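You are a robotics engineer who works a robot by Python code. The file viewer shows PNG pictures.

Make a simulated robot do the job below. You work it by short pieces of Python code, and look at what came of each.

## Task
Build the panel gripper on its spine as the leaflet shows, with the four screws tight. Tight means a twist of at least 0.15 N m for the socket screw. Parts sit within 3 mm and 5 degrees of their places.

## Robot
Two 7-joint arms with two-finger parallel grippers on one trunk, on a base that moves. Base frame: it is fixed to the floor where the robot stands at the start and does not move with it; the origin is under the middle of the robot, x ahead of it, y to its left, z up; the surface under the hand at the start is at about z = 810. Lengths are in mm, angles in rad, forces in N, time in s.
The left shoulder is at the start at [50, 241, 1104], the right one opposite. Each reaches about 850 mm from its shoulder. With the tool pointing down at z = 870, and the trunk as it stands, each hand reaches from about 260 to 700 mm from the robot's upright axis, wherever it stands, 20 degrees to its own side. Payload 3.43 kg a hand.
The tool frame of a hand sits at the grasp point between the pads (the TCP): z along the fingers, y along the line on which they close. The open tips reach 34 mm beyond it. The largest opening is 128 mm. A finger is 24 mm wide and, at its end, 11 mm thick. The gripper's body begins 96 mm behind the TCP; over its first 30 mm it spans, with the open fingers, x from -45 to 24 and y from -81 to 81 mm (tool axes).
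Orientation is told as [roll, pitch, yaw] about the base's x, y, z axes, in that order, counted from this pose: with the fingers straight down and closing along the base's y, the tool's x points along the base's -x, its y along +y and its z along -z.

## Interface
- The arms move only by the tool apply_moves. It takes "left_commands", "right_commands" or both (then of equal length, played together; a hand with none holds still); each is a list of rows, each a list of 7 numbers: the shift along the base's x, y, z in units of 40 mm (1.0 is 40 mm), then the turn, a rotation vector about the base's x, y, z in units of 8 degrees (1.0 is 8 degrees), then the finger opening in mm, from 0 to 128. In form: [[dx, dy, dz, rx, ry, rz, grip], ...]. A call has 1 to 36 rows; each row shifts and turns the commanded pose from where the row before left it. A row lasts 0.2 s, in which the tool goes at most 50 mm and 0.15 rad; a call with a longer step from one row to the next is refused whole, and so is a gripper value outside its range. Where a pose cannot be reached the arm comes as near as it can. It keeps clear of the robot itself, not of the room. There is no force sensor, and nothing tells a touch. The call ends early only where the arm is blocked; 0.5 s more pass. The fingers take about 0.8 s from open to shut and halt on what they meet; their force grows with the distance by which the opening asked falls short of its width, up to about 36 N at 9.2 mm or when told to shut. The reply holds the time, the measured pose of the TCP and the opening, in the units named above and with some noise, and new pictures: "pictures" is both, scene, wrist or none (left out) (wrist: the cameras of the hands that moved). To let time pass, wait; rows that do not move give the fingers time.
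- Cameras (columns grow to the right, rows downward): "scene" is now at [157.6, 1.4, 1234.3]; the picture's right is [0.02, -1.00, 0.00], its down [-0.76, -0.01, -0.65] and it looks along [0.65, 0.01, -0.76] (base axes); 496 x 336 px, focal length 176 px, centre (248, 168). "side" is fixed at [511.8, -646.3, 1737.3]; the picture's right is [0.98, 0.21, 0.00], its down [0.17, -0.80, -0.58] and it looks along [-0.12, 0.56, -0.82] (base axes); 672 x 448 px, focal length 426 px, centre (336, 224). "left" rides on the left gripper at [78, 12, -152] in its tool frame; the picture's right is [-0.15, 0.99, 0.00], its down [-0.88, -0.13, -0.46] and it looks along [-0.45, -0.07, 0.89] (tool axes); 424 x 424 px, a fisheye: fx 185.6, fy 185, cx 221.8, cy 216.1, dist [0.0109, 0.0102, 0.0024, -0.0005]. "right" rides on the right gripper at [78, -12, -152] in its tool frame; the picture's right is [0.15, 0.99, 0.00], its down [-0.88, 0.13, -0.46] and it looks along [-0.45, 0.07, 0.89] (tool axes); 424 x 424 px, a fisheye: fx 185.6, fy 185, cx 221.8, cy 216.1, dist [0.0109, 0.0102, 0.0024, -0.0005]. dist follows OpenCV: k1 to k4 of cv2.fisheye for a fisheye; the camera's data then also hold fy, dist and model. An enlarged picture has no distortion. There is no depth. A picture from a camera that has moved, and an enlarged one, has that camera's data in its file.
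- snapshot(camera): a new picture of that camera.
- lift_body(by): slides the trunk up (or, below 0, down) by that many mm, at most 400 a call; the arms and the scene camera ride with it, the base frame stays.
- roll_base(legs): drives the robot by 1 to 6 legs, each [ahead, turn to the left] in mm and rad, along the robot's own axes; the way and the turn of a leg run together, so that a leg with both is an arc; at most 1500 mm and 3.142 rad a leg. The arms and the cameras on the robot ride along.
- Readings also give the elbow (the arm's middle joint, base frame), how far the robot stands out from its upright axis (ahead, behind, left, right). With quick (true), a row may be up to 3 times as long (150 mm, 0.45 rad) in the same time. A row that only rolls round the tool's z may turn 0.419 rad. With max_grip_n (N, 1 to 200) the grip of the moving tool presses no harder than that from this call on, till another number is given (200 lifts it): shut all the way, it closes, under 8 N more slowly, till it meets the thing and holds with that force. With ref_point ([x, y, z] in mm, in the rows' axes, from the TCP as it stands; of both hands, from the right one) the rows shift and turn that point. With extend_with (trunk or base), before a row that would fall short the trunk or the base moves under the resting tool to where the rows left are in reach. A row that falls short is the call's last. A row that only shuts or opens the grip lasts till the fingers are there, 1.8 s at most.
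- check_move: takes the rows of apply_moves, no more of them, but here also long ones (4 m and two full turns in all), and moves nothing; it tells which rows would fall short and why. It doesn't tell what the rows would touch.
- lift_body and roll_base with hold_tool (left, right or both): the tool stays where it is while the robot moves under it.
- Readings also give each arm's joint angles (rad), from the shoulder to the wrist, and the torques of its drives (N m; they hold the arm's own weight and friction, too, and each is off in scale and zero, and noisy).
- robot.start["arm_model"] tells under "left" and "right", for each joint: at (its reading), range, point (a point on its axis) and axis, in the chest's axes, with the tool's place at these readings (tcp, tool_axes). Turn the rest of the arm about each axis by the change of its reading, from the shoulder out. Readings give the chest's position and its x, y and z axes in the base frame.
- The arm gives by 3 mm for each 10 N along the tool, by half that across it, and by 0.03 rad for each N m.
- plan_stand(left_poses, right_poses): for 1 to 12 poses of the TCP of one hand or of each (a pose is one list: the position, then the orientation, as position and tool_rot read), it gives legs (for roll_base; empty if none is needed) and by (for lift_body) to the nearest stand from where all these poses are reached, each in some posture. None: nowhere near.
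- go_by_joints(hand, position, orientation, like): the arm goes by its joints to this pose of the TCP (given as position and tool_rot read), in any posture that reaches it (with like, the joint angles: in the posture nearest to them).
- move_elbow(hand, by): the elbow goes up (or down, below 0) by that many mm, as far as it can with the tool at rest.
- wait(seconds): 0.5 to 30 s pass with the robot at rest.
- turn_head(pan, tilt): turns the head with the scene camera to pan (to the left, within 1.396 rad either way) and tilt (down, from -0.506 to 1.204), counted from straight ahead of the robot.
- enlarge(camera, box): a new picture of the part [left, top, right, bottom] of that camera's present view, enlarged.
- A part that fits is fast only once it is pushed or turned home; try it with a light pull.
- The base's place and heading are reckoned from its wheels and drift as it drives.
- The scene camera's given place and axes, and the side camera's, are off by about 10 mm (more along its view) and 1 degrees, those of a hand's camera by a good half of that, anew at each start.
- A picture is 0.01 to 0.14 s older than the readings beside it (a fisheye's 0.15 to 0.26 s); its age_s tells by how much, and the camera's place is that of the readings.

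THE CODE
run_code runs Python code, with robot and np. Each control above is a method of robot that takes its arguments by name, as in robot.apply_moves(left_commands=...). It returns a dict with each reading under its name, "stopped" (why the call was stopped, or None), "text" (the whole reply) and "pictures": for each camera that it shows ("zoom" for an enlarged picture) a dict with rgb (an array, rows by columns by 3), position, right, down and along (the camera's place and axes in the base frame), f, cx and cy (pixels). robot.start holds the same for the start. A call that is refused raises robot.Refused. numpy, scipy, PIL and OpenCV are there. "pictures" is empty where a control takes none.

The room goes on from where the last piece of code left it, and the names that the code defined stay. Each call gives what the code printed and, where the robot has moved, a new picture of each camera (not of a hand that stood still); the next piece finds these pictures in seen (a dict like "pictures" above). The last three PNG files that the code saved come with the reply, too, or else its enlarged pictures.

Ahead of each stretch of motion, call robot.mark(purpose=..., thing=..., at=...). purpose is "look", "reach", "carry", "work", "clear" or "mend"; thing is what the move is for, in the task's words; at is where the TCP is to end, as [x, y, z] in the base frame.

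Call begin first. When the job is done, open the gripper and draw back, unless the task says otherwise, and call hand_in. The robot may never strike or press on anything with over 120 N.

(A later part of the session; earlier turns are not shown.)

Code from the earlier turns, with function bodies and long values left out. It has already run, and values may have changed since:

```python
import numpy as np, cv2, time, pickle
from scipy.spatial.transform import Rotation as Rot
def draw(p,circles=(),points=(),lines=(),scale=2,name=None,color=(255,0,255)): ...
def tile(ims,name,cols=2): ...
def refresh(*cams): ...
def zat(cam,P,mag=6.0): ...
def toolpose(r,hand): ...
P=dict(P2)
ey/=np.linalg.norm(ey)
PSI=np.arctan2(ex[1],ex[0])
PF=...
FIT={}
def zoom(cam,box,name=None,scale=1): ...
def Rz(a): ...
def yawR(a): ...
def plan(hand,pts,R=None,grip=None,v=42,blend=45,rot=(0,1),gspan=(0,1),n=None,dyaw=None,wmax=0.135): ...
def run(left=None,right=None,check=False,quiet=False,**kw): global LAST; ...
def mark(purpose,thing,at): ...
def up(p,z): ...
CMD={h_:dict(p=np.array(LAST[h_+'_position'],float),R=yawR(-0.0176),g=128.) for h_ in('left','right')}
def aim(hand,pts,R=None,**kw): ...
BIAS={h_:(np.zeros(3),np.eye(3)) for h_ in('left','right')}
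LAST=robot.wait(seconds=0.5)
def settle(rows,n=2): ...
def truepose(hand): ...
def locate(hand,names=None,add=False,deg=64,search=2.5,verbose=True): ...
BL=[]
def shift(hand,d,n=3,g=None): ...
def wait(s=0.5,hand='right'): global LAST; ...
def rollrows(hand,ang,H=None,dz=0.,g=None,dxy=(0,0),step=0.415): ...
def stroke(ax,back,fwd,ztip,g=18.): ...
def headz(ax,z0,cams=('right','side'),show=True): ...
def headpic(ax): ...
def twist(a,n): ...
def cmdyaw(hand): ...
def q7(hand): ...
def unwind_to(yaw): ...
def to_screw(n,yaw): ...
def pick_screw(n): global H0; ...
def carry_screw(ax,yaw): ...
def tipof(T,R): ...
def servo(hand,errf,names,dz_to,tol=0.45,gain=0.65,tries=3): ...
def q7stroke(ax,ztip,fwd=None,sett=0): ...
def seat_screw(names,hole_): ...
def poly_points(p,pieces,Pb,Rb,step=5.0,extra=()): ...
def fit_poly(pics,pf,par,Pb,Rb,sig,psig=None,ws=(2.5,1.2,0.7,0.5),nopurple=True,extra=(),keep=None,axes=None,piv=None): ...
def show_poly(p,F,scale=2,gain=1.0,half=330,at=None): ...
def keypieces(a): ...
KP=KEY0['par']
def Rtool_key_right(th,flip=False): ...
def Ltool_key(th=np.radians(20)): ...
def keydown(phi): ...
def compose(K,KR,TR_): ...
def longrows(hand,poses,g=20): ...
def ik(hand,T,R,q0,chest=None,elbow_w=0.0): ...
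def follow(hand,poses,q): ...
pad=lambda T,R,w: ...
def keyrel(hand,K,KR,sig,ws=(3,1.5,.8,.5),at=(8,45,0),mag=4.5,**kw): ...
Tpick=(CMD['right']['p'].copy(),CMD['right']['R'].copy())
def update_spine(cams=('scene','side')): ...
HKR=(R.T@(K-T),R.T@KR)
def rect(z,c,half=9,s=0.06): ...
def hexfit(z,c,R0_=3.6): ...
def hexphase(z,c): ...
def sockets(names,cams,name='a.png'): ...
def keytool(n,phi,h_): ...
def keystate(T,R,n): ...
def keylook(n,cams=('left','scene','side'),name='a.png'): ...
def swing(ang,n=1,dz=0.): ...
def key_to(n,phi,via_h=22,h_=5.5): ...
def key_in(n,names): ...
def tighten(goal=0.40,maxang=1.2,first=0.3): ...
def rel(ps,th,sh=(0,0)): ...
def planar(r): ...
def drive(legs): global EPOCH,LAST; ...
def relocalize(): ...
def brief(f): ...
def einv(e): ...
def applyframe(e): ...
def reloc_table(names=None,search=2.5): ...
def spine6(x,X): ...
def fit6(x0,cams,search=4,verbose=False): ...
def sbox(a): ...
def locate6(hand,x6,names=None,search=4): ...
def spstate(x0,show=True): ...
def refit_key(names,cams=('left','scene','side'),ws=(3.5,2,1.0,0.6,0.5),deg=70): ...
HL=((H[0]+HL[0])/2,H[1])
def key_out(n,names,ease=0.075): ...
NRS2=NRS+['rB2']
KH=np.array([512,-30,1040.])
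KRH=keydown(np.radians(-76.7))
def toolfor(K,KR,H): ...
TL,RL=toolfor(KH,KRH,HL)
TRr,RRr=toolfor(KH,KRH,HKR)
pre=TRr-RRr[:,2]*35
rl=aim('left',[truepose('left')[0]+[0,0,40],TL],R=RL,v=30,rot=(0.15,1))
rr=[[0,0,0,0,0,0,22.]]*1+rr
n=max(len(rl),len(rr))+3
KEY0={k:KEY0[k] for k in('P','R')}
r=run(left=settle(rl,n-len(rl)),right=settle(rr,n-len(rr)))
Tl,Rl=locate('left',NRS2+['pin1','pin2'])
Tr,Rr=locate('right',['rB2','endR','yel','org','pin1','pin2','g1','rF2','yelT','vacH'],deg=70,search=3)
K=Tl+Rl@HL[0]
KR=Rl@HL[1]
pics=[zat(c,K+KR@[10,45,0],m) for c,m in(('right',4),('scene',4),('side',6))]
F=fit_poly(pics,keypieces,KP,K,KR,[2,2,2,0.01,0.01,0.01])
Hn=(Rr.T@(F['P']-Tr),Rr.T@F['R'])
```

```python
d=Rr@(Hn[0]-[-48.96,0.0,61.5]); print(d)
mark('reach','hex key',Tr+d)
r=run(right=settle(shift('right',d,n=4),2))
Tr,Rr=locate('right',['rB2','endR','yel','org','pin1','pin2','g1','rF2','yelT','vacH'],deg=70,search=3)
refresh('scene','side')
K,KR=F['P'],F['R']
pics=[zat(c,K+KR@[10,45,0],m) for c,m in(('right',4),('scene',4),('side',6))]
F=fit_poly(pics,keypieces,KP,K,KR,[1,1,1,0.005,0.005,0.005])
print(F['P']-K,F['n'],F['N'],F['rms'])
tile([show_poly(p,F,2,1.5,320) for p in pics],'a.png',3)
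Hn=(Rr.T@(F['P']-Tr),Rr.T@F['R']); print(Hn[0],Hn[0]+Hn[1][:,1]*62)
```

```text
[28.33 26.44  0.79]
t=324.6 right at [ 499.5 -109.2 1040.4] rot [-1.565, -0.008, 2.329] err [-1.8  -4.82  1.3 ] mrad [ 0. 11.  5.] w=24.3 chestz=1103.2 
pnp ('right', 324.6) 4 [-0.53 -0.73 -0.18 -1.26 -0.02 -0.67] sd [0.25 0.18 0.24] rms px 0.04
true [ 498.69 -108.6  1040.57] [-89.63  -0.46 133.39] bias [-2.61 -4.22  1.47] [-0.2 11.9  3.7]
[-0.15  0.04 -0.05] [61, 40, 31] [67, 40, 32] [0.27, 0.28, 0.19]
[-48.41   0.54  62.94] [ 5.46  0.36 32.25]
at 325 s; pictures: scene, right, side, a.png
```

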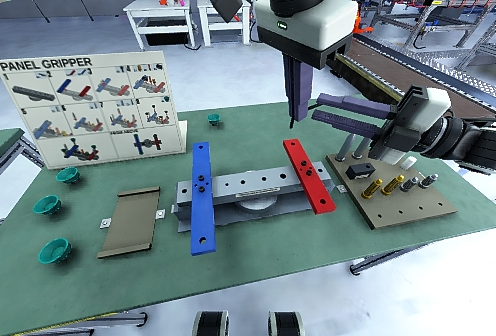

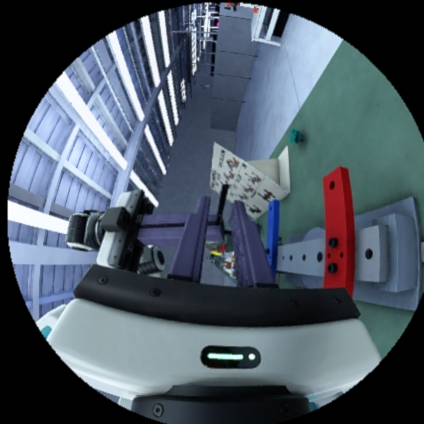

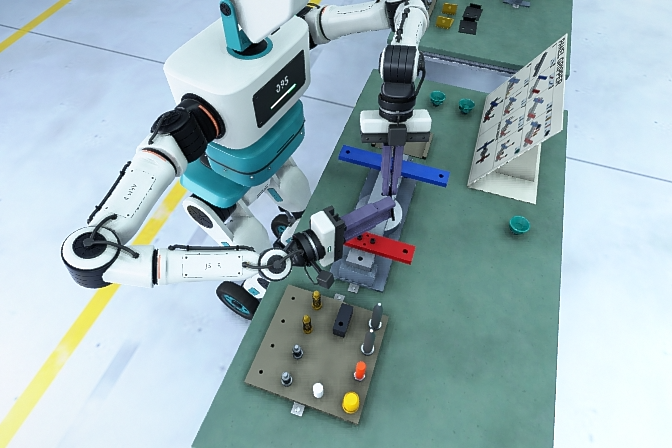

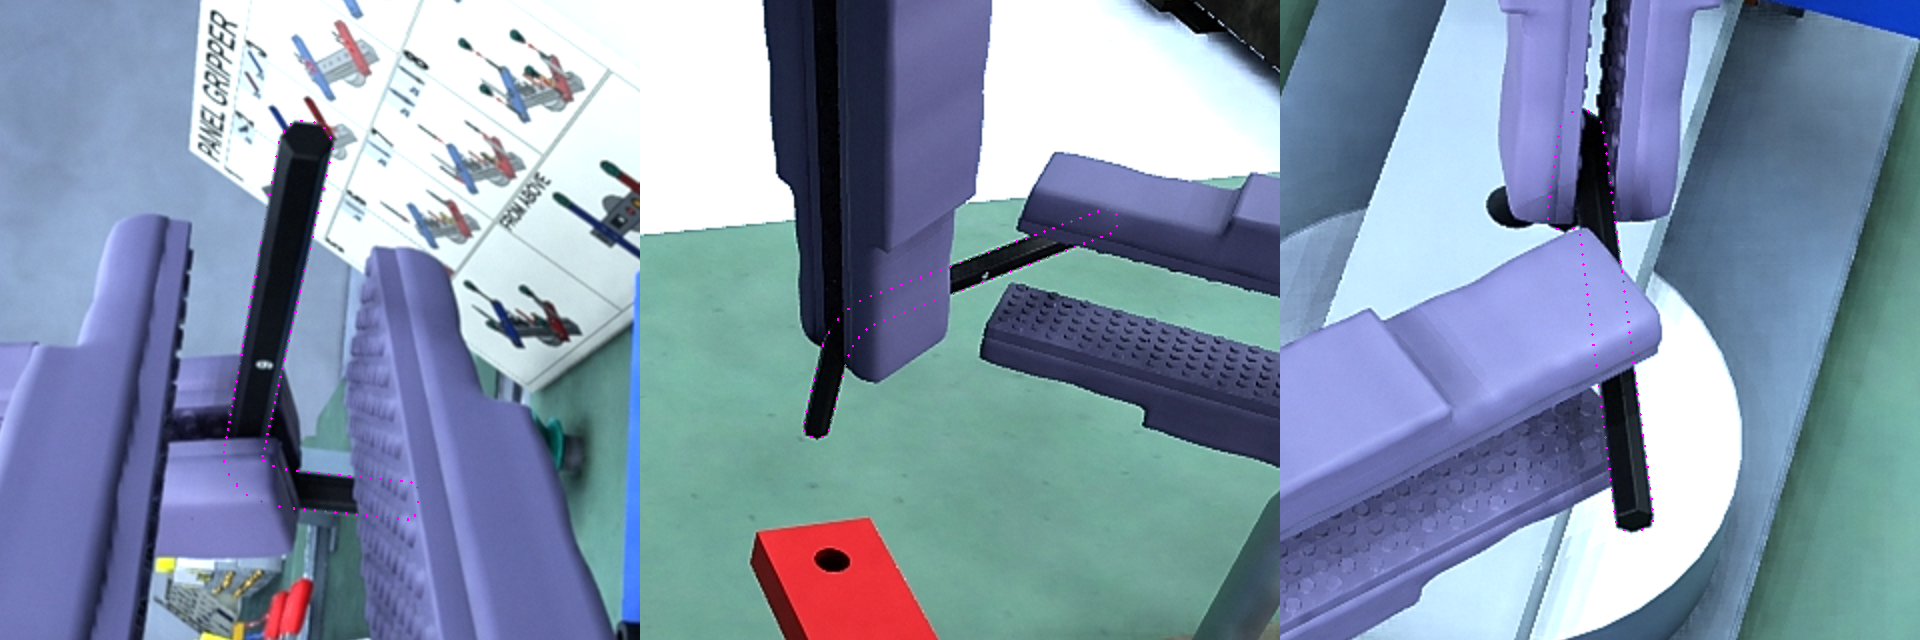

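```python
d=Rr@[0,0.3,1.6]
r=run(right=[[*map(float,d/40),0,0,0,14.],[0,0,0,0,0,0,0.]])
print(r['right_width'],r['right_joint torques'])
assert 4<r['right_width']<8
mark('clear','hex key',[470,250,1110])
r=run(left=[[0,0,0,0,0,0,30.]])
refresh('right','scene','side'); Tr,Rr=locate('right',['rB2','endR','yel','org','pin1','pin2','g1','rF2','yelT','vacH'],deg=70,search=3)
K,KR=F['P'],F['R']
pics=[zat(c,K+KR@[10,45,0],m) for c,m in(('right',4),('scene',4),('side',6))]
F=fit_poly(pics,keypieces,KP,K,KR,[2,2,2,0.05,0.05,0.05])
print(F['P']-K,F['n'],F['N'],F['rms'],r['right_width'])
tile([show_poly(p,F,2,1.5,320) for p in pics],'a.png',3)
Hn=(Rr.T@(F['P']-Tr),Rr.T@F['R']); print(Hn)
```

```text
t=325.3 right at [ 501.2 -107.8 1040.5] rot [-1.565, -0.008, 2.329] err [-1.26 -4.52  1.71] mrad [ 0. 11.  5.] w=6.0 chestz=1103.2 
6.0 [10.79, -2.27, 5.1, -0.06, 0.36, 0.7, 0.04]
t=326.1 left at [ 511.2  -33.2 1064.7] rot [0.015, -0.288, -1.334] err [-1.31 -0.58 -0.06] mrad [ 6. -2.  0.] w=30.2 chestz=1103.2 
pnp ('right', 326.1) 4 [-0.14 -0.44 -0.98  0.82  1.86  0.79] sd [0.25 0.18 0.23] rms px 0.06
true [ 500.55 -107.25 1039.76] [-89.63  -0.47 133.34] bias [-1.91 -3.98  0.98] [-0. 12.  3.]
[ 0.74  0.43 -0.01] [33, 32, 58] [43, 33, 59] [0.29, 0.37, 0.24] 6.0
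(array([-48.57,  -0.24,  61.46]), array([[ 0.01,  0.87, -0.49],
       [ 1.  ,  0.  ,  0.02],
       [ 0.02, -0.49, -0.87]]))
at 326 s; pictures: scene, right, left, side, a.png
```

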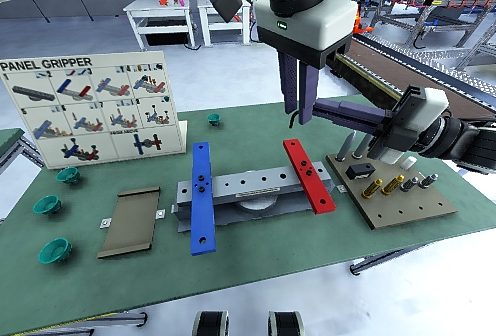

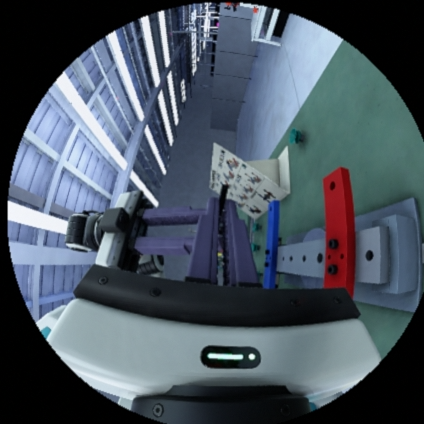

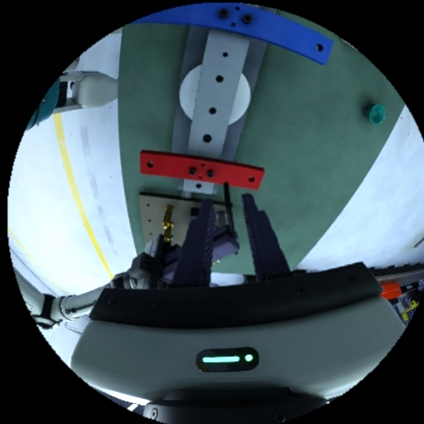

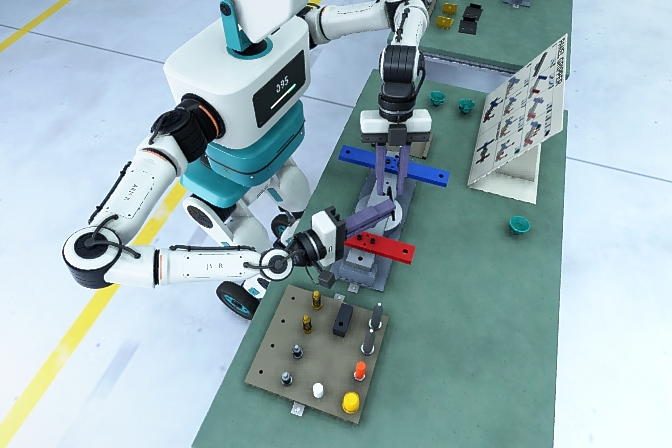

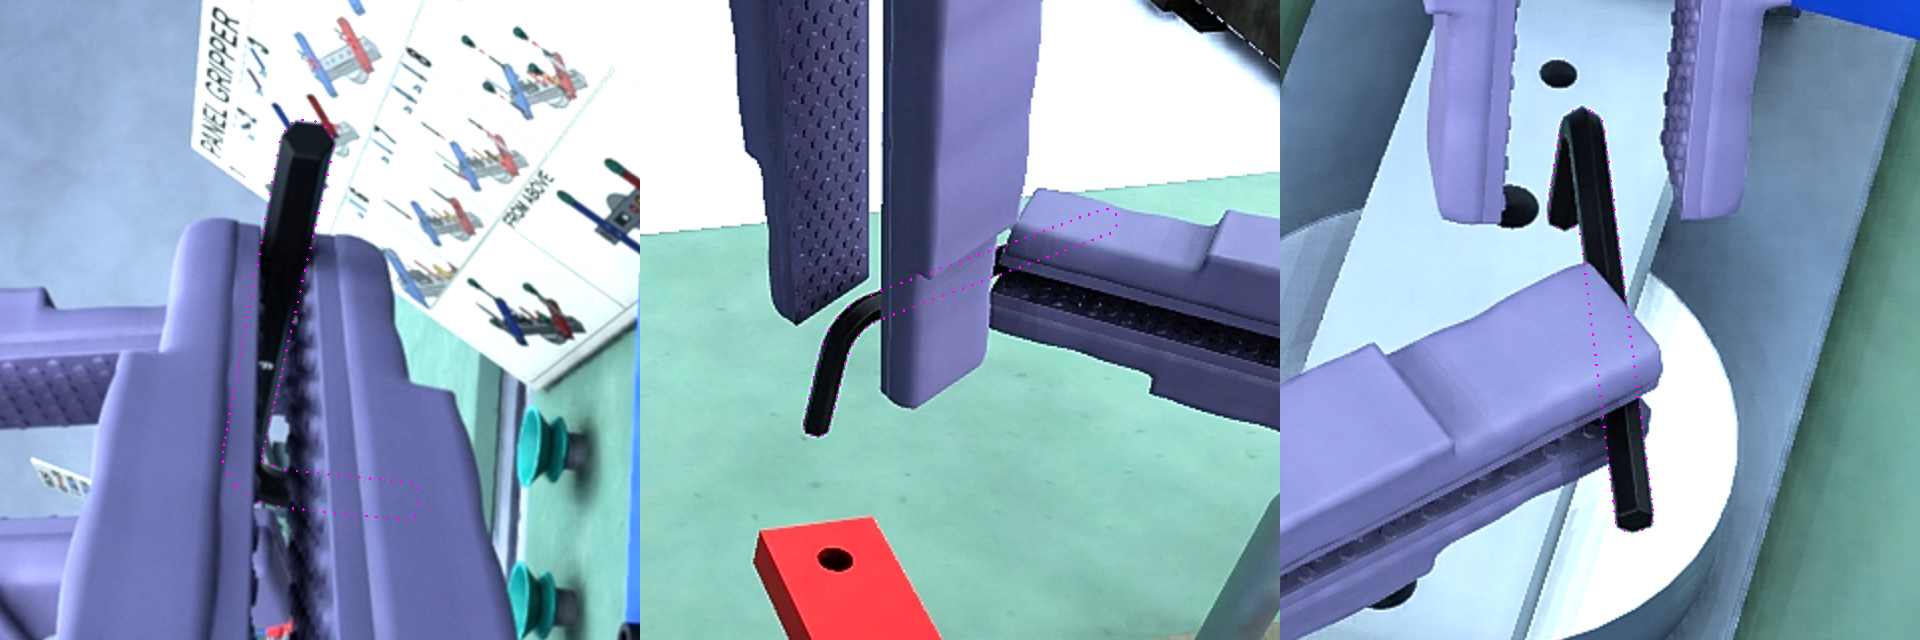

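```python
HKR=Hn
c0,a0=planar(LAST); TURN=0.335
PL=c0+Rz(-TURN)@(np.array([400,540,1010.])-c0); RLp=yawR(-TURN+np.radians(0))
c=CMD['left']
mark('clear','hex key',PL)
rl=plan('left',[c['p']-c['R'][:,2]*55,[500,150,1100],PL],R=RLp,grip=68,v=44,rot=(0.15,1),gspan=(0.3,1))
print(PL,len(rl))
r=run(left=rl,check=True); print(r['left_joint angles'])
mark('carry','hex key',Tpick[0])
drive([[0,TURN]])
```

```text
[ 496.63  417.88 1010.  ] 15
t=329.5 left at [ 497.   419.3 1010.5] rot [-0.001, 0.001, -0.335] err [0.37 1.42 0.5 ] mrad [-1.  1.  0.] w=68.3 chestz=1104.5 
[2.084, 1.365, -1.607, 2.162, 1.93, -1.892, 0.829]
t=331.1 left at [ 403.8  537.9 1009.8] rot [-0.002, 0.0, -0.01] err [ 0.71  0.93 -0.2 ] mrad [-2.  0. -1.] w=68.3 chestz=1104.5 
t=331.1 right at [ 575.8   39.7 1039.8] rot [-1.565, -0.008, 2.654] err [ 0.49 -5.35  1.01] mrad [-3. 11.  4.] w=6.0 chestz=1104.5 
[85.0, 194.5, 0.017] [87.0, 192.6, 1104.5] 0.8594581765723345 None
at 331 s; pictures: scene, right, left, side
```

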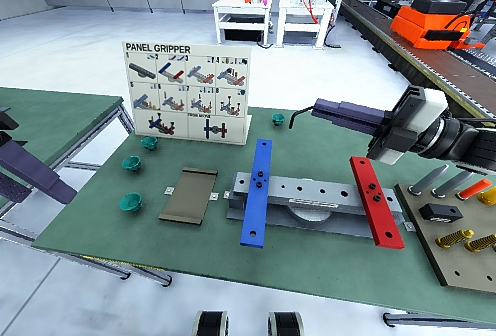

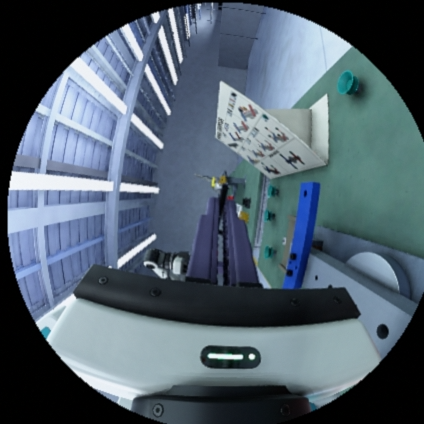

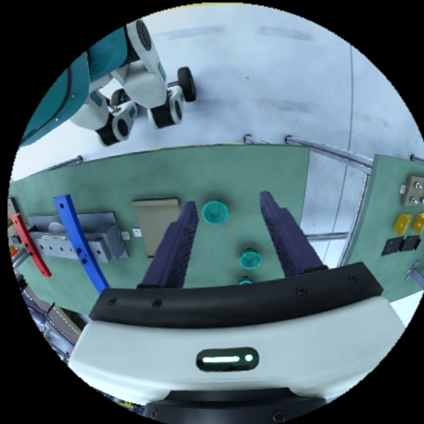

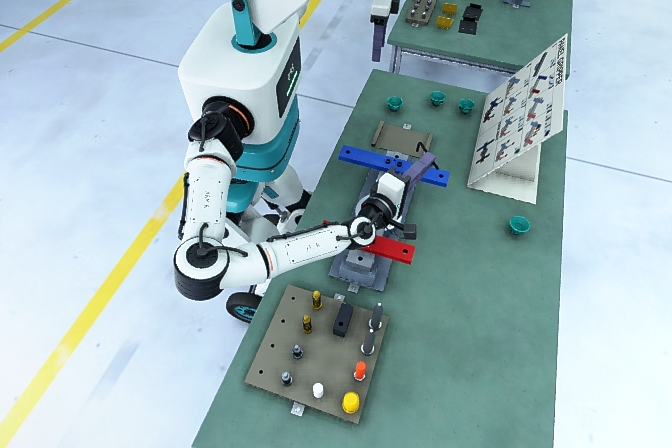

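```python
reloc_table(['cup1','cup2','cup3','cup4','vacH'],search=8); reloc_table(search=1.5); update_spine()
Tk,Rk=toolfor(KEY0['P'],KEY0['R'],HKR); print(Tk,Rk,Tpick[0],KEY0['P'])
print([ (l[1],l[2],l[3],l[4]) for l in BL if l[0]=='right' and 250<l[1]<266])
BIAS['right']=(np.array([0.,-2.,1.]),np.eye(3))
rr=aim('right',[Tk+[-15,0,130],Tk+[0,0,9]],R=Rk,v=40,rot=(0,0.72),blend=60)
print(len(rr),robot.check_move(right_commands=rr)['text'])
```

```text
frame shift [-0.4  -0.36 -1.78] ['cup1', 'cup2', 'cup3', 'cup4', 'vacH'] rms 0.09
frame shift [-0.01 -0.04  0.06] ['cup1', 'cup2', 'cup3', 'cup4', 'pin1', 'vacH', 'g1'] rms 0.07
spine shift [ 0.03 -0.   -0.14] 20 rms 0.13
[790.78 -68.44 831.9 ] [[-0.59 -0.74  0.32]
 [-0.64  0.67  0.38]
 [-0.49  0.02 -0.87]] [789.69 -66.79 831.95] [839.2  -14.31 802.55]
[]
24 every row is in reach
at 331 s; pictures: scene, side, 1502_zoom.png, 1503_zoom.png, 1504_zoom.png
```

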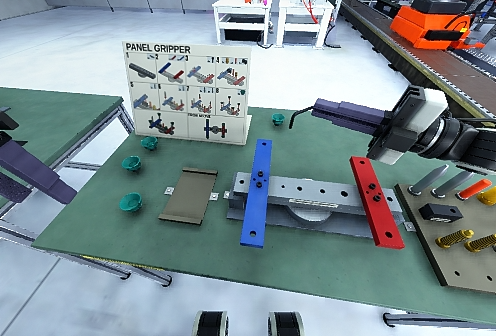

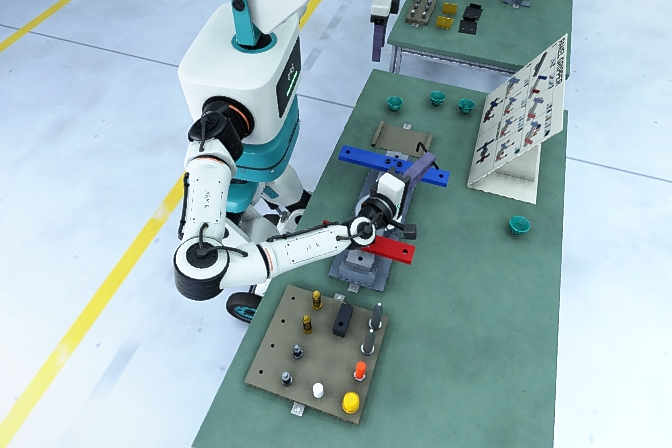

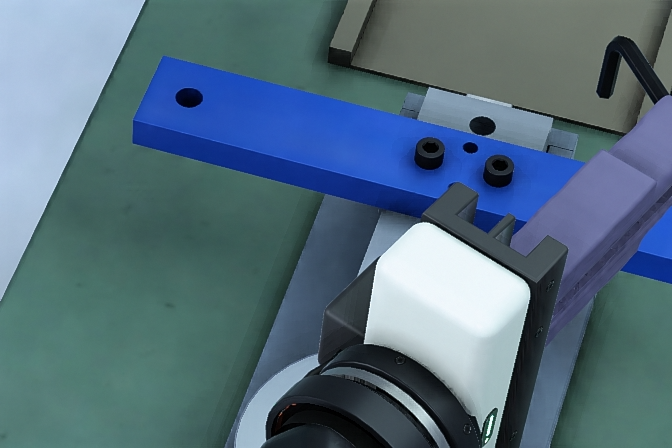

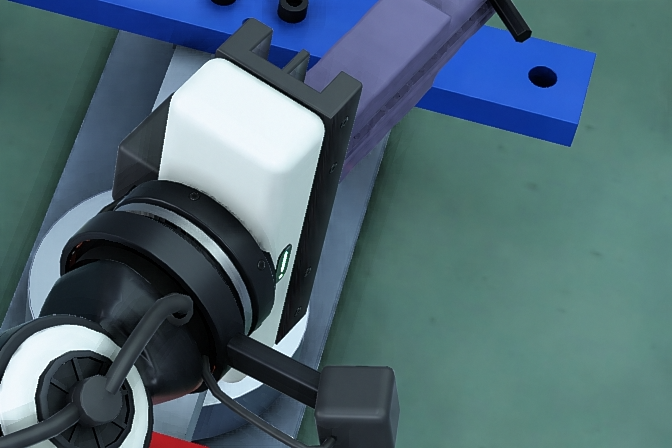

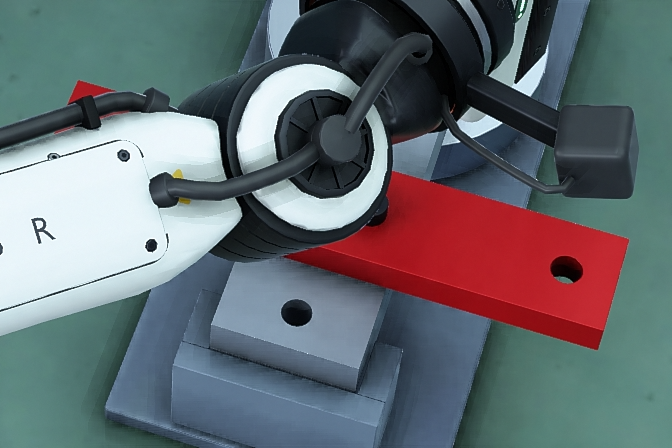

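```python
mark('carry','hex key',Tk+[0,0,2])
r=run(right=settle(rr,2)); print(r['right_joint angles'],r['right_elbow'],r['right_joint torques'])
Tr,Rr=locate('right',['cup4','rB2','bB2','endR','yel','org','v2','v1','pin1'],deg=75,search=3)
refresh('scene','side')
K,KR=Tr+Rr@HKR[0],Rr@HKR[1]
pics=[zat(c,K+KR@[10,45,0],m) for c,m in(('right',4),('scene',6),('side',6))]
F=fit_poly(pics,keypieces,KP,K,KR,[2,2,2,0.03,0.03,0.03])
print(F['P'],F['P']-K,F['n'],F['N'],F['rms'],F['R'],F['P']+F['R']@[32,0,0],F['P']+F['R']@[0,91,0])
tile([show_poly(p,F,2,1.5,320) for p in pics],'a.png',3)
```

```text
t=336.4 right at [791.7 -69.8 841.7] rot [0.034, -0.523, 0.818] err [ 0.92 -3.36  1.8 ] mrad [10.  3. -1.] w=6.0 chestz=1104.8 
[1.637, 0.496, -2.105, 0.66, -0.688, 0.976, 2.234] [422.2, -175.2, 1115.9] [21.38, -0.38, 3.11, -2.29, 0.49, -0.35, 0.0]
Traceback (most recent call last):
  File "code134", line 3, in <module>
    Tr,Rr=locate('right',['cup4','rB2','bB2','endR','yel','org','v2','v1','pin1'],deg=75,search=3)
          ~~~~~~^^^^^^^^^^^^^^^^^^^^^^^^^^^^^^^^^^^^^^^^^^^^^^^^^^^^^^^^^^^^^^^^^^^^^^^^^^^^^^^^^^
  File "code42", line 4, in locate
    det,cv=detect(hand,near(hand,names,deg=deg),search=search); pnp(det,verbose=verbose)
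                                                                ~~~^^^^^^^^^^^^^^^^^^^^^
IndexError: list index out of range
at 336 s; pictures: scene, right, side, 1509_zoom.png, 1510_zoom.png
```

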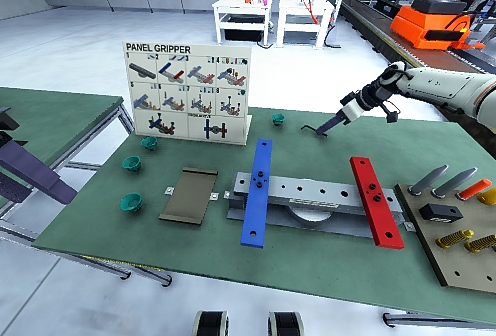

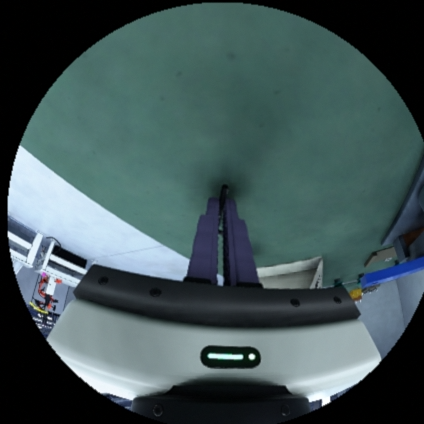

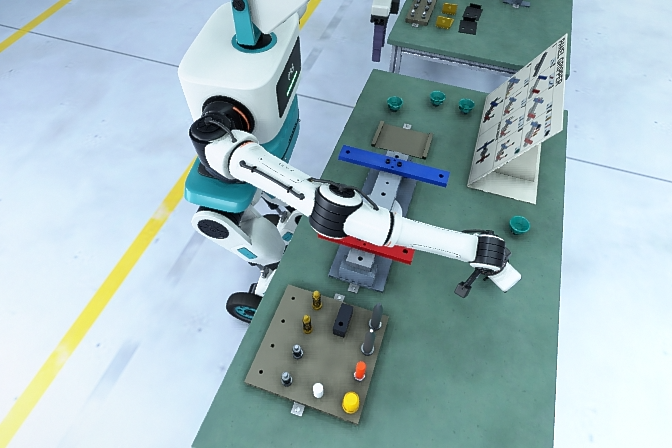

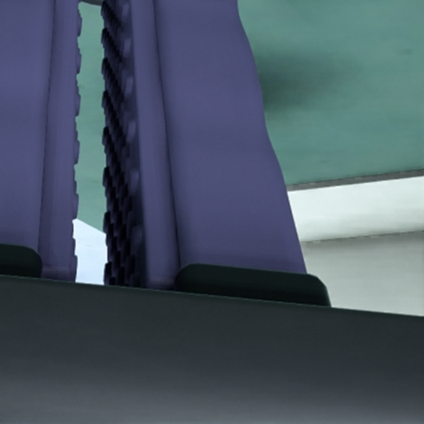

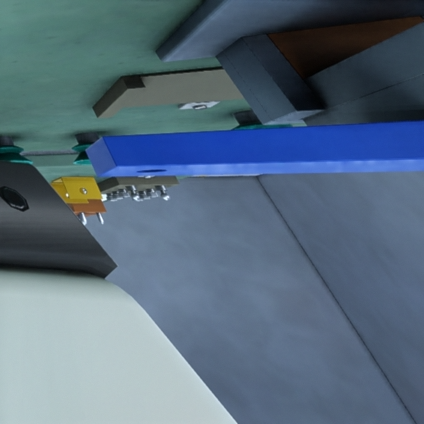

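```python
r=run(right=settle(shift('right',[0,1,-8],n=3),1)); print(r['right_joint torques'])
refresh('scene','side','right')
Tr,Rr=toolpose(LAST,'right')
K,KR=Tr+Rr@HKR[0],Rr@HKR[1]
pics=[zat(c,K+KR@[10,45,0],m) for c,m in(('right',4),('scene',6))]
F=fit_poly(pics,keypieces,KP,K,KR,[2,2,2,0.01,0.01,0.01])
print(F['P'],F['P']-K,F['n'],F['N'],F['rms'],F['R'],F['P']+F['R']@[32,0,0],F['P']+F['R']@[0,91,0],KEY0['P'])
tile([show_poly(p,F,2,1.5,320) for p in pics],'a.png',3)
```

```text
t=337.3 right at [790.5 -69.6 835.9] rot [0.035, -0.523, 0.819] err [-0.28 -4.16  4.  ] mrad [11.  4.  0.] w=6.0 chestz=1104.9 
[19.53, -0.37, 2.42, -1.63, 0.23, -0.25, 0.07]
[840.48 -14.71 805.94] [ 1.69  0.43 -1.01] [32, 61] [45, 62] [0.39, 0.16] [[-0.73 -0.68  0.01]
 [ 0.68 -0.73 -0.01]
 [ 0.01 -0.    1.  ]] [817.01   7.04 806.21] [778.61 -81.44 805.78] [839.2  -14.31 802.55]
at 337 s; pictures: scene, right, side, a.png
```

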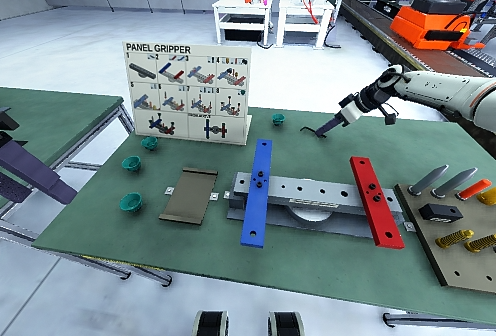

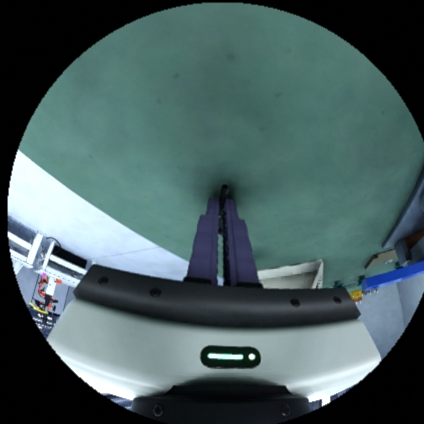

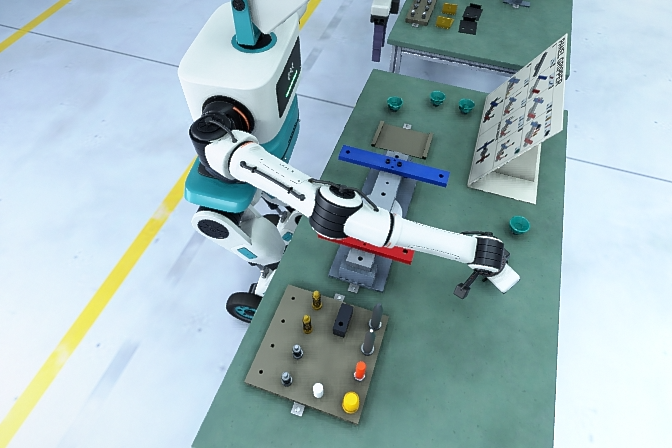

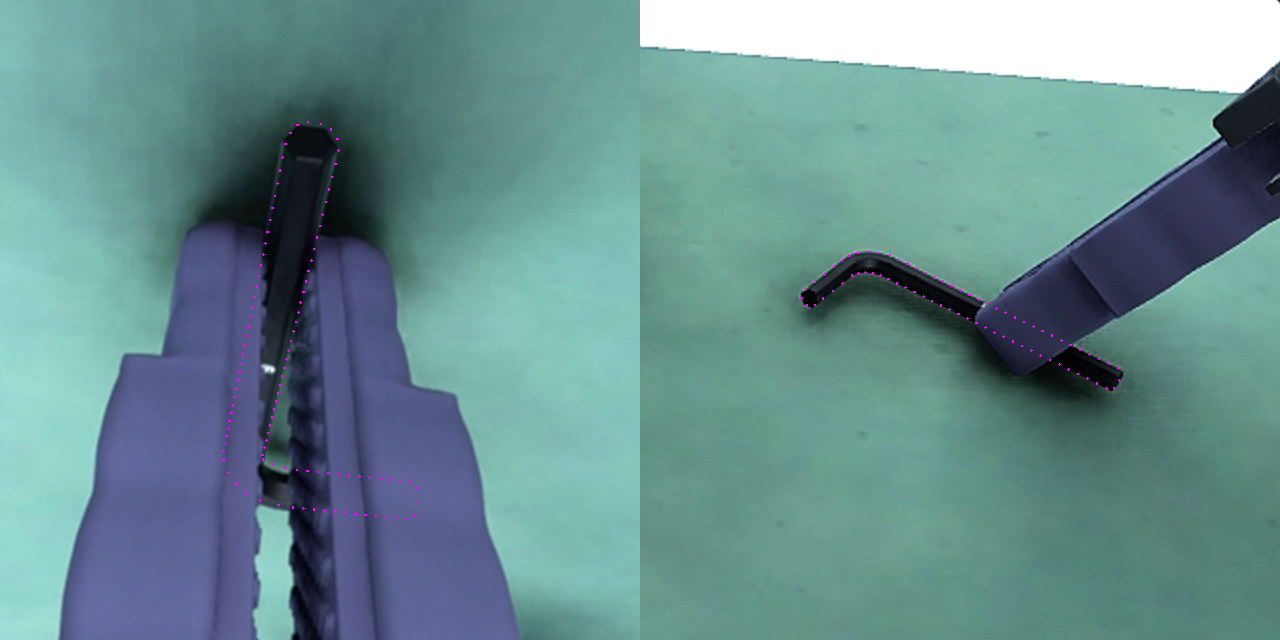

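```python
mark('clear','hex key',Tk+[0,0,3])
r=run(right=[[0,0,1.2/40,0,0,0,6.],[0,0,0,0,0,0,22.]][1:])
refresh('scene','side')
pics=[zat('scene',KEY0['P']+KEY0['R']@[10,45,0],6)]
F=fit_poly(pics,keypieces,KP,KEY0['P']+[1,0,0],KEY0['R'],[3,3,0,0,0,0.1])
print(F['P']-KEY0['P'],np.degrees(Rot.from_matrix(F['R']@KEY0['R'].T).as_rotvec()),F['n'],F['N'])
print(PF.keys() if isinstance(PF,dict) else PF, FIT.keys())
for k,v in FIT.items(): print(k,v['P'],v['par'],v['tilt'])
zs=[zat('side',P['vacH'],6),zat('scene',P['vacH'],6)]
tile([show_poly(pics[0],F,2,1.5,320)]+[draw(z,scale=1.5) for z in zs],'a.png',2)
```

```text
t=338.1 right at [790.2 -67.7 836.5] rot [0.035, -0.523, 0.819] err [-0.58 -2.26  4.6 ] mrad [11.  4.  0.] w=21.5 chestz=1104.8 
[-0.12  0.24  0.  ] [ 0.    0.   -0.24] [59] [60]
dict_keys(['sc', 'g', 'w', 'pin', 'org', 'yel', 'wht', 'cup']) dict_keys(['sc', 'g', 'w', 'pin', 'org', 'yel', 'wht', 'cup'])
sc [ 332.9  -230.97  829.75] [6.39 8.03] [0. 0.]
g [ 392.33 -238.64  816.2 ] [10.69  8.05  8.7  60.87  4.96  3.67 72.68] [0. 0.]
w [ 377.25 -356.6   816.2 ] [11.21  8.26  8.15 40.14  4.34  3.68 51.09] [0. 0.]
pin [ 530.74 -256.28  816.2 ] [ 13.77   9.1   10.43  86.84   3.01 112.28] [0. 0.]
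org [ 515.45 -375.03  816.2 ] [ 8.91 72.27] [0. 0.]
yel [ 507.81 -434.24  816.2 ] [16.71 12.77 14.92 42.46 10.94 47.49] [0. 0.]
wht [ 438.56 -425.32  816.2 ] [ 9.9  40.35] [0. 0.]
cup [481.08 503.21 833.59] [12.03 33.85 16.68 20.82 25.7 ] [0. 0.]
at 338 s; pictures: scene, right, side
```

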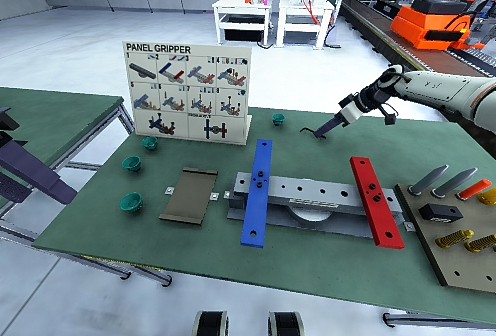

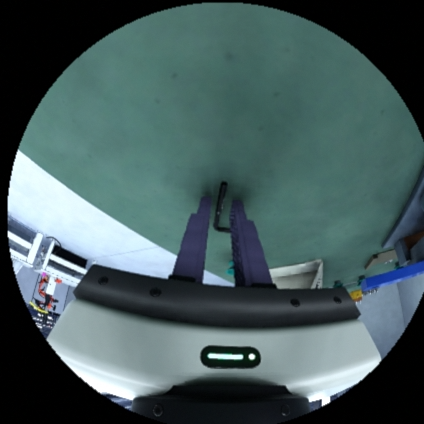

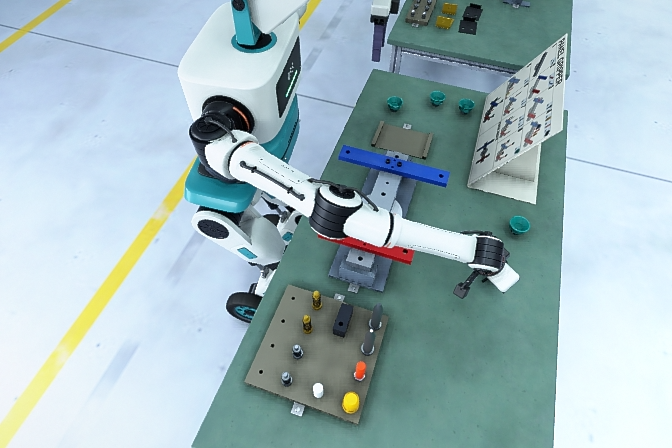

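```python
z1=zoom('scene',[180,60,258,112]); z2=zoom('scene',[125,82,203,135]); z3=zoom('scene',[185,88,255,138]); z4=zoom('scene',[135,100,205,147]); z5=zoom('scene',[185,105,245,146])
tile([draw(z,scale=1.9) for z in(z1,z2,z3,z5)],'a.png',2)
tile([draw(z,scale=1.4) for z in zs],'b.png',2)
```

```text
at 338 s; pictures: a.png, b.png
```

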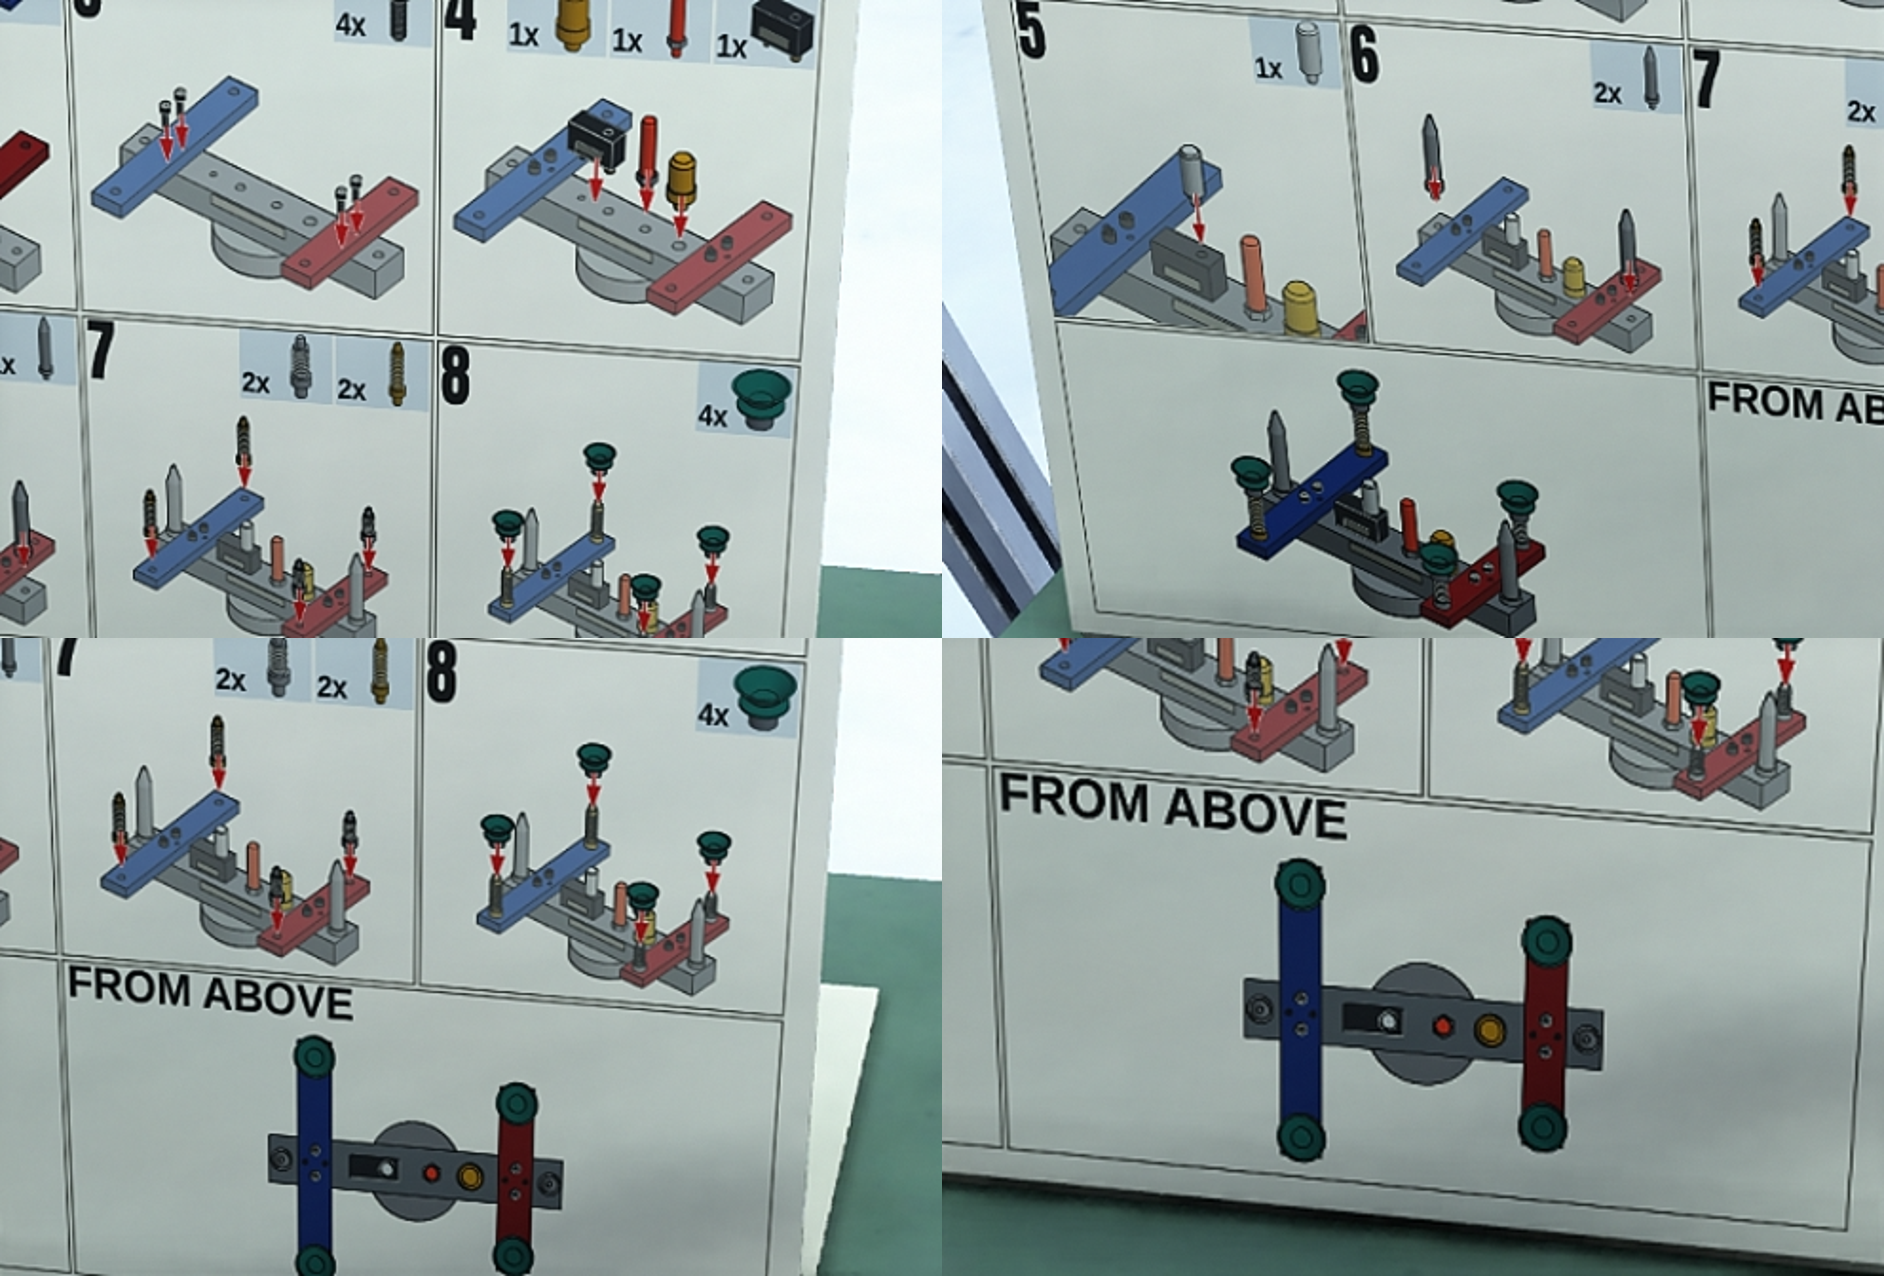

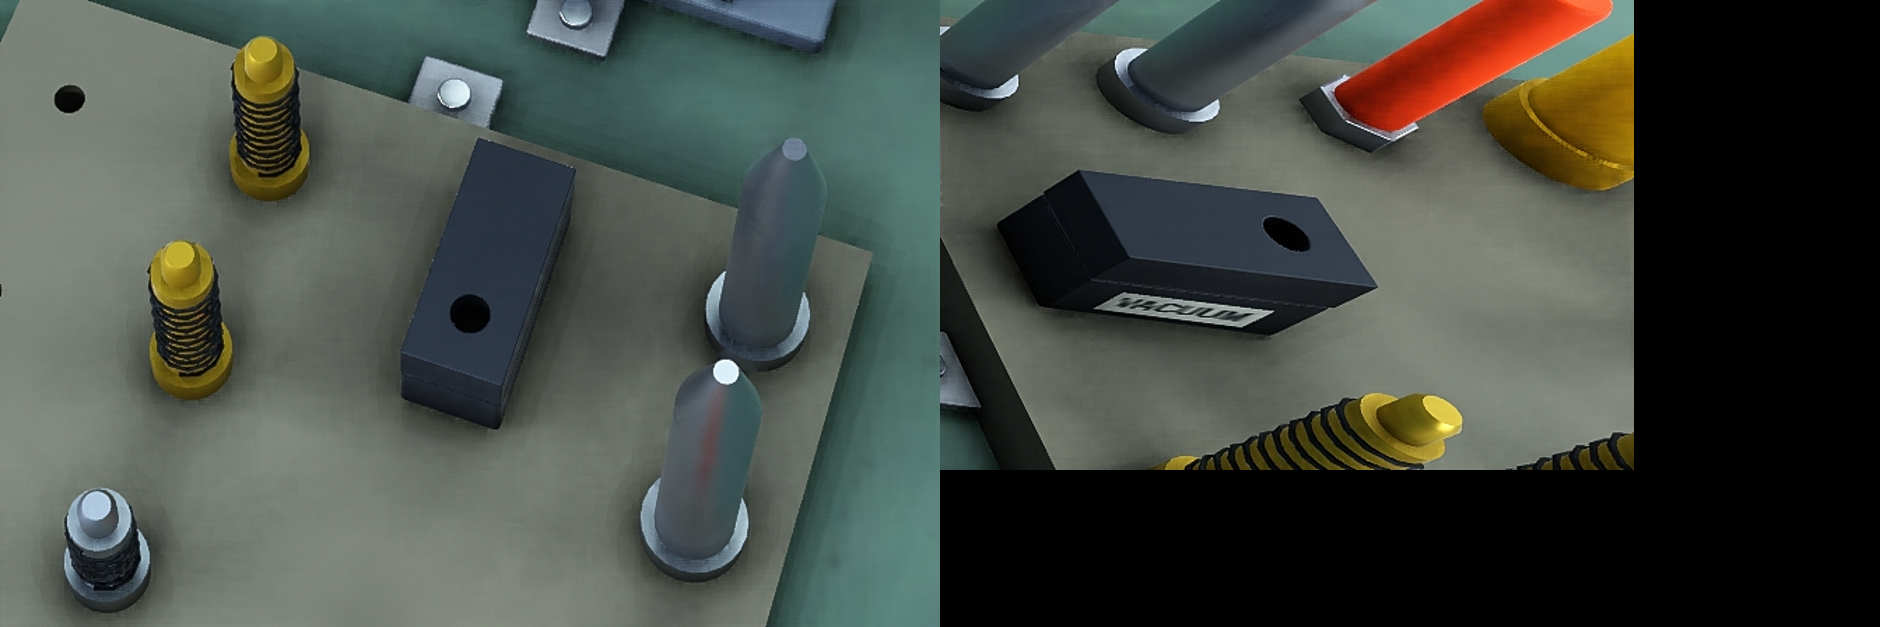

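```python
def blockp(a):
    w,l,h_=a; return [np.array([[sx*w/2,sy*l/2,sz*h_] for sx in(-1,1) for sy in(-1,1) for sz in(0,1)])]
TOPE=[(0,1,3),(0,3,7),(0,7,5),(0,5,1)]
ZT=816.2
B0=up(P['vacH']+ey*16,ZT)
FB=fit_poly(zs,blockp,[28,64,35],B0,Rz(PSI),[3,3,0,0,0,0.03],psig=[2,2,2],extra=TOPE)
print(FB['P'],np.degrees(Rot.from_matrix(FB['R']).as_rotvec()),FB['par'],FB['n'],FB['N'],FB['rms'],FB['R'].T@(P['vacH']-FB['P']),np.degrees(PSI))
tile([show_poly(p,FB,2,1.5,320) for p in zs],'a.png',2)
z=zoom('scene',[203,120,231,139]); z2=zoom('side',[490,135,525,160])
tile([draw(z,scale=1.9)],'b.png',1)
for n in ['g1','g2','w1','w2','pin1','pin2','yelT','orgT','whtT','v1','v2']: print(n,P[n])
```

```text
[ 463.39 -266.06  816.2 ] [ 0.    0.   -6.75] [27.74 63.54 34.23] [164, 164] [197, 216] [0.35, 0.24] [ -0.02 -16.1   34.24] -6.8444262573907135
g1 [ 396.27 -237.97  888.58]
g2 [ 389.17 -297.52  888.57]
w1 [ 382.08 -357.08  866.56]
w2 [ 374.97 -416.64  866.58]
pin1 [ 535.26 -254.55  928.54]
pin2 [ 528.16 -314.11  928.56]
yelT [ 513.92 -433.23  863.6 ]
orgT [ 520.89 -373.44  887.64]
whtT [ 444.25 -424.59  854.85]
v1 [503.9  118.85 875.57]
v2 [499.18  79.17 875.56]
at 338 s; pictures: a.png, b.png
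```

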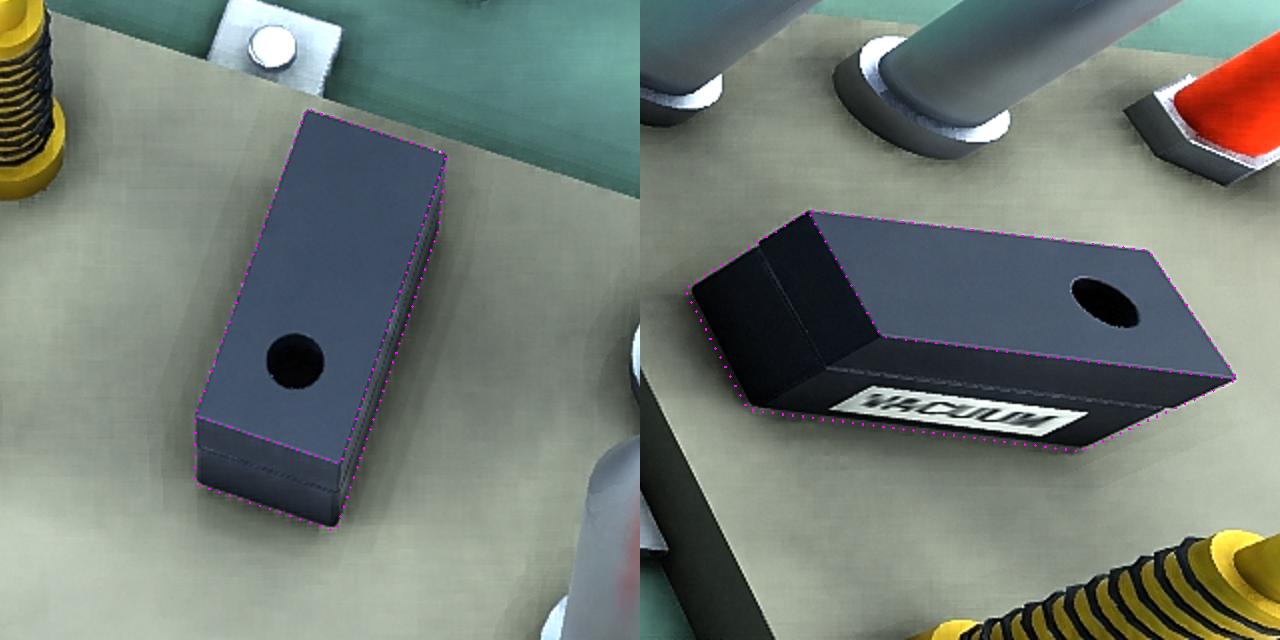

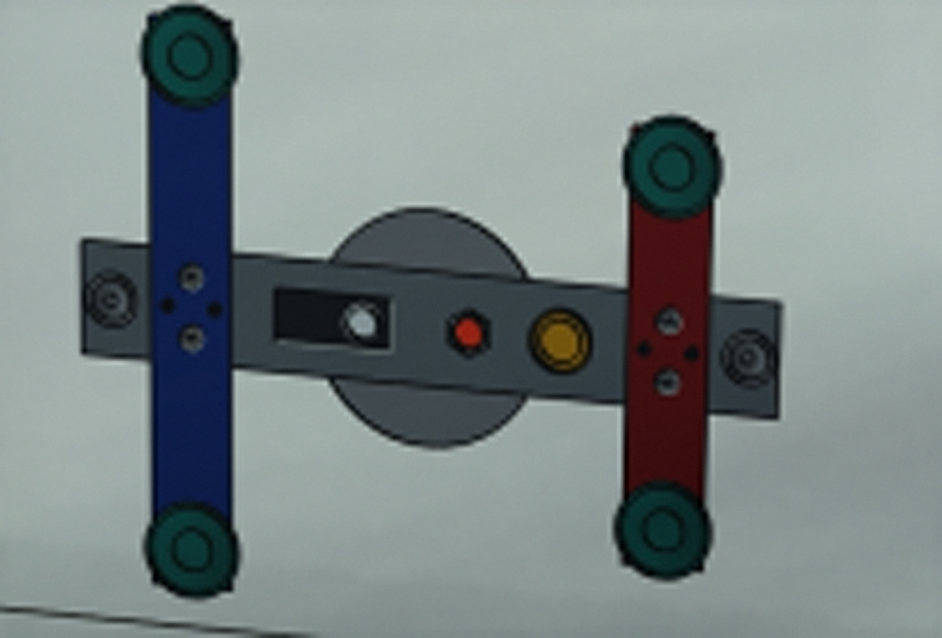

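```python
q0=np.array(LAST['right_joint angles'])
pts={'blk':FB['P']+[0,0,44],'v':up((P['v1']+P['v2'])/2,920),'yelT':up(P['yelT'],865),'yel':up(P['yel'],925),'whtT':up(P['whtT'],865),'pin1':up(P['pin1'],900),'endL':up(P['endL'],960),'g1':up(P['g1'],875),'w2':up(P['w2'],865),'bF2':up(P['bF2'],950),'bB2':up(P['bB2'],950),'rF2':up(P['rF2'],935),'rB2':up(P['rB2'],935)}
qq=np.array([1.94,1.06,-1.81,2.03,-1.38,1.57,2.6])
for yw in (83,):
    for k,p in pts.items():
        q,e=ik('right',p,yawR(np.radians(yw+40)),qq); q2,e=ik('right',p,yawR(np.radians(yw+40)),q); print(k,q2+[0,0,0,0,0,0,0.698],round(e,1))
RB=yawR(PSI+np.pi/2)
poses=[(CMD['right']['p']+[0,0,60],CMD['right']['R']),(up(pts['blk'],1000),RB),(pts['blk'],RB),(up(pts['blk'],980),RB),(up(pts['v'],980),RB),(pts['v'],RB)]
print(robot.check_move(right_commands=longrows('right',poses,46))['text'])
```

```text
blk [ 1.86  1.53 -1.9   1.89 -1.57  1.53  2.06] 0.0
v [ 1.84  0.54 -1.72  1.88 -1.35  1.49  3.02] 0.0
yelT [ 1.82  1.36 -1.91  1.13 -1.48  1.51  1.46] 0.0
yel [ 1.9   0.94 -1.77  2.05 -1.37  1.54  2.79] 0.0
whtT [ 1.87  1.62 -1.86  1.44 -1.58  1.57  1.54] 0.0
pin1 [ 1.89  1.29 -1.86  1.63 -1.48  1.58  2.04] 0.0
endL [ 1.87  0.15 -1.65  1.52 -1.27  1.56  3.06] 0.0
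g1 [ 1.87  1.72 -1.82  2.17 -1.58  1.63  2.17] 0.0
w2 [ 1.82  1.85 -1.76  1.68 -1.63  1.63  1.54] 0.0
bF2 [ 1.94  0.26 -1.61  2.05 -1.23  1.46  3.47] 0.0
bB2 [ 1.8   0.14 -1.7   1.05 -1.33  1.6   2.61] 0.0
rF2 [ 2.    1.27 -1.75  2.41 -1.31  1.63  2.85] 0.0
rB2 [ 1.88  0.92 -1.78  1.66 -1.39  1.59  2.43] 0.0
every row is in reach
at 338 s; pictures: scene, side
```

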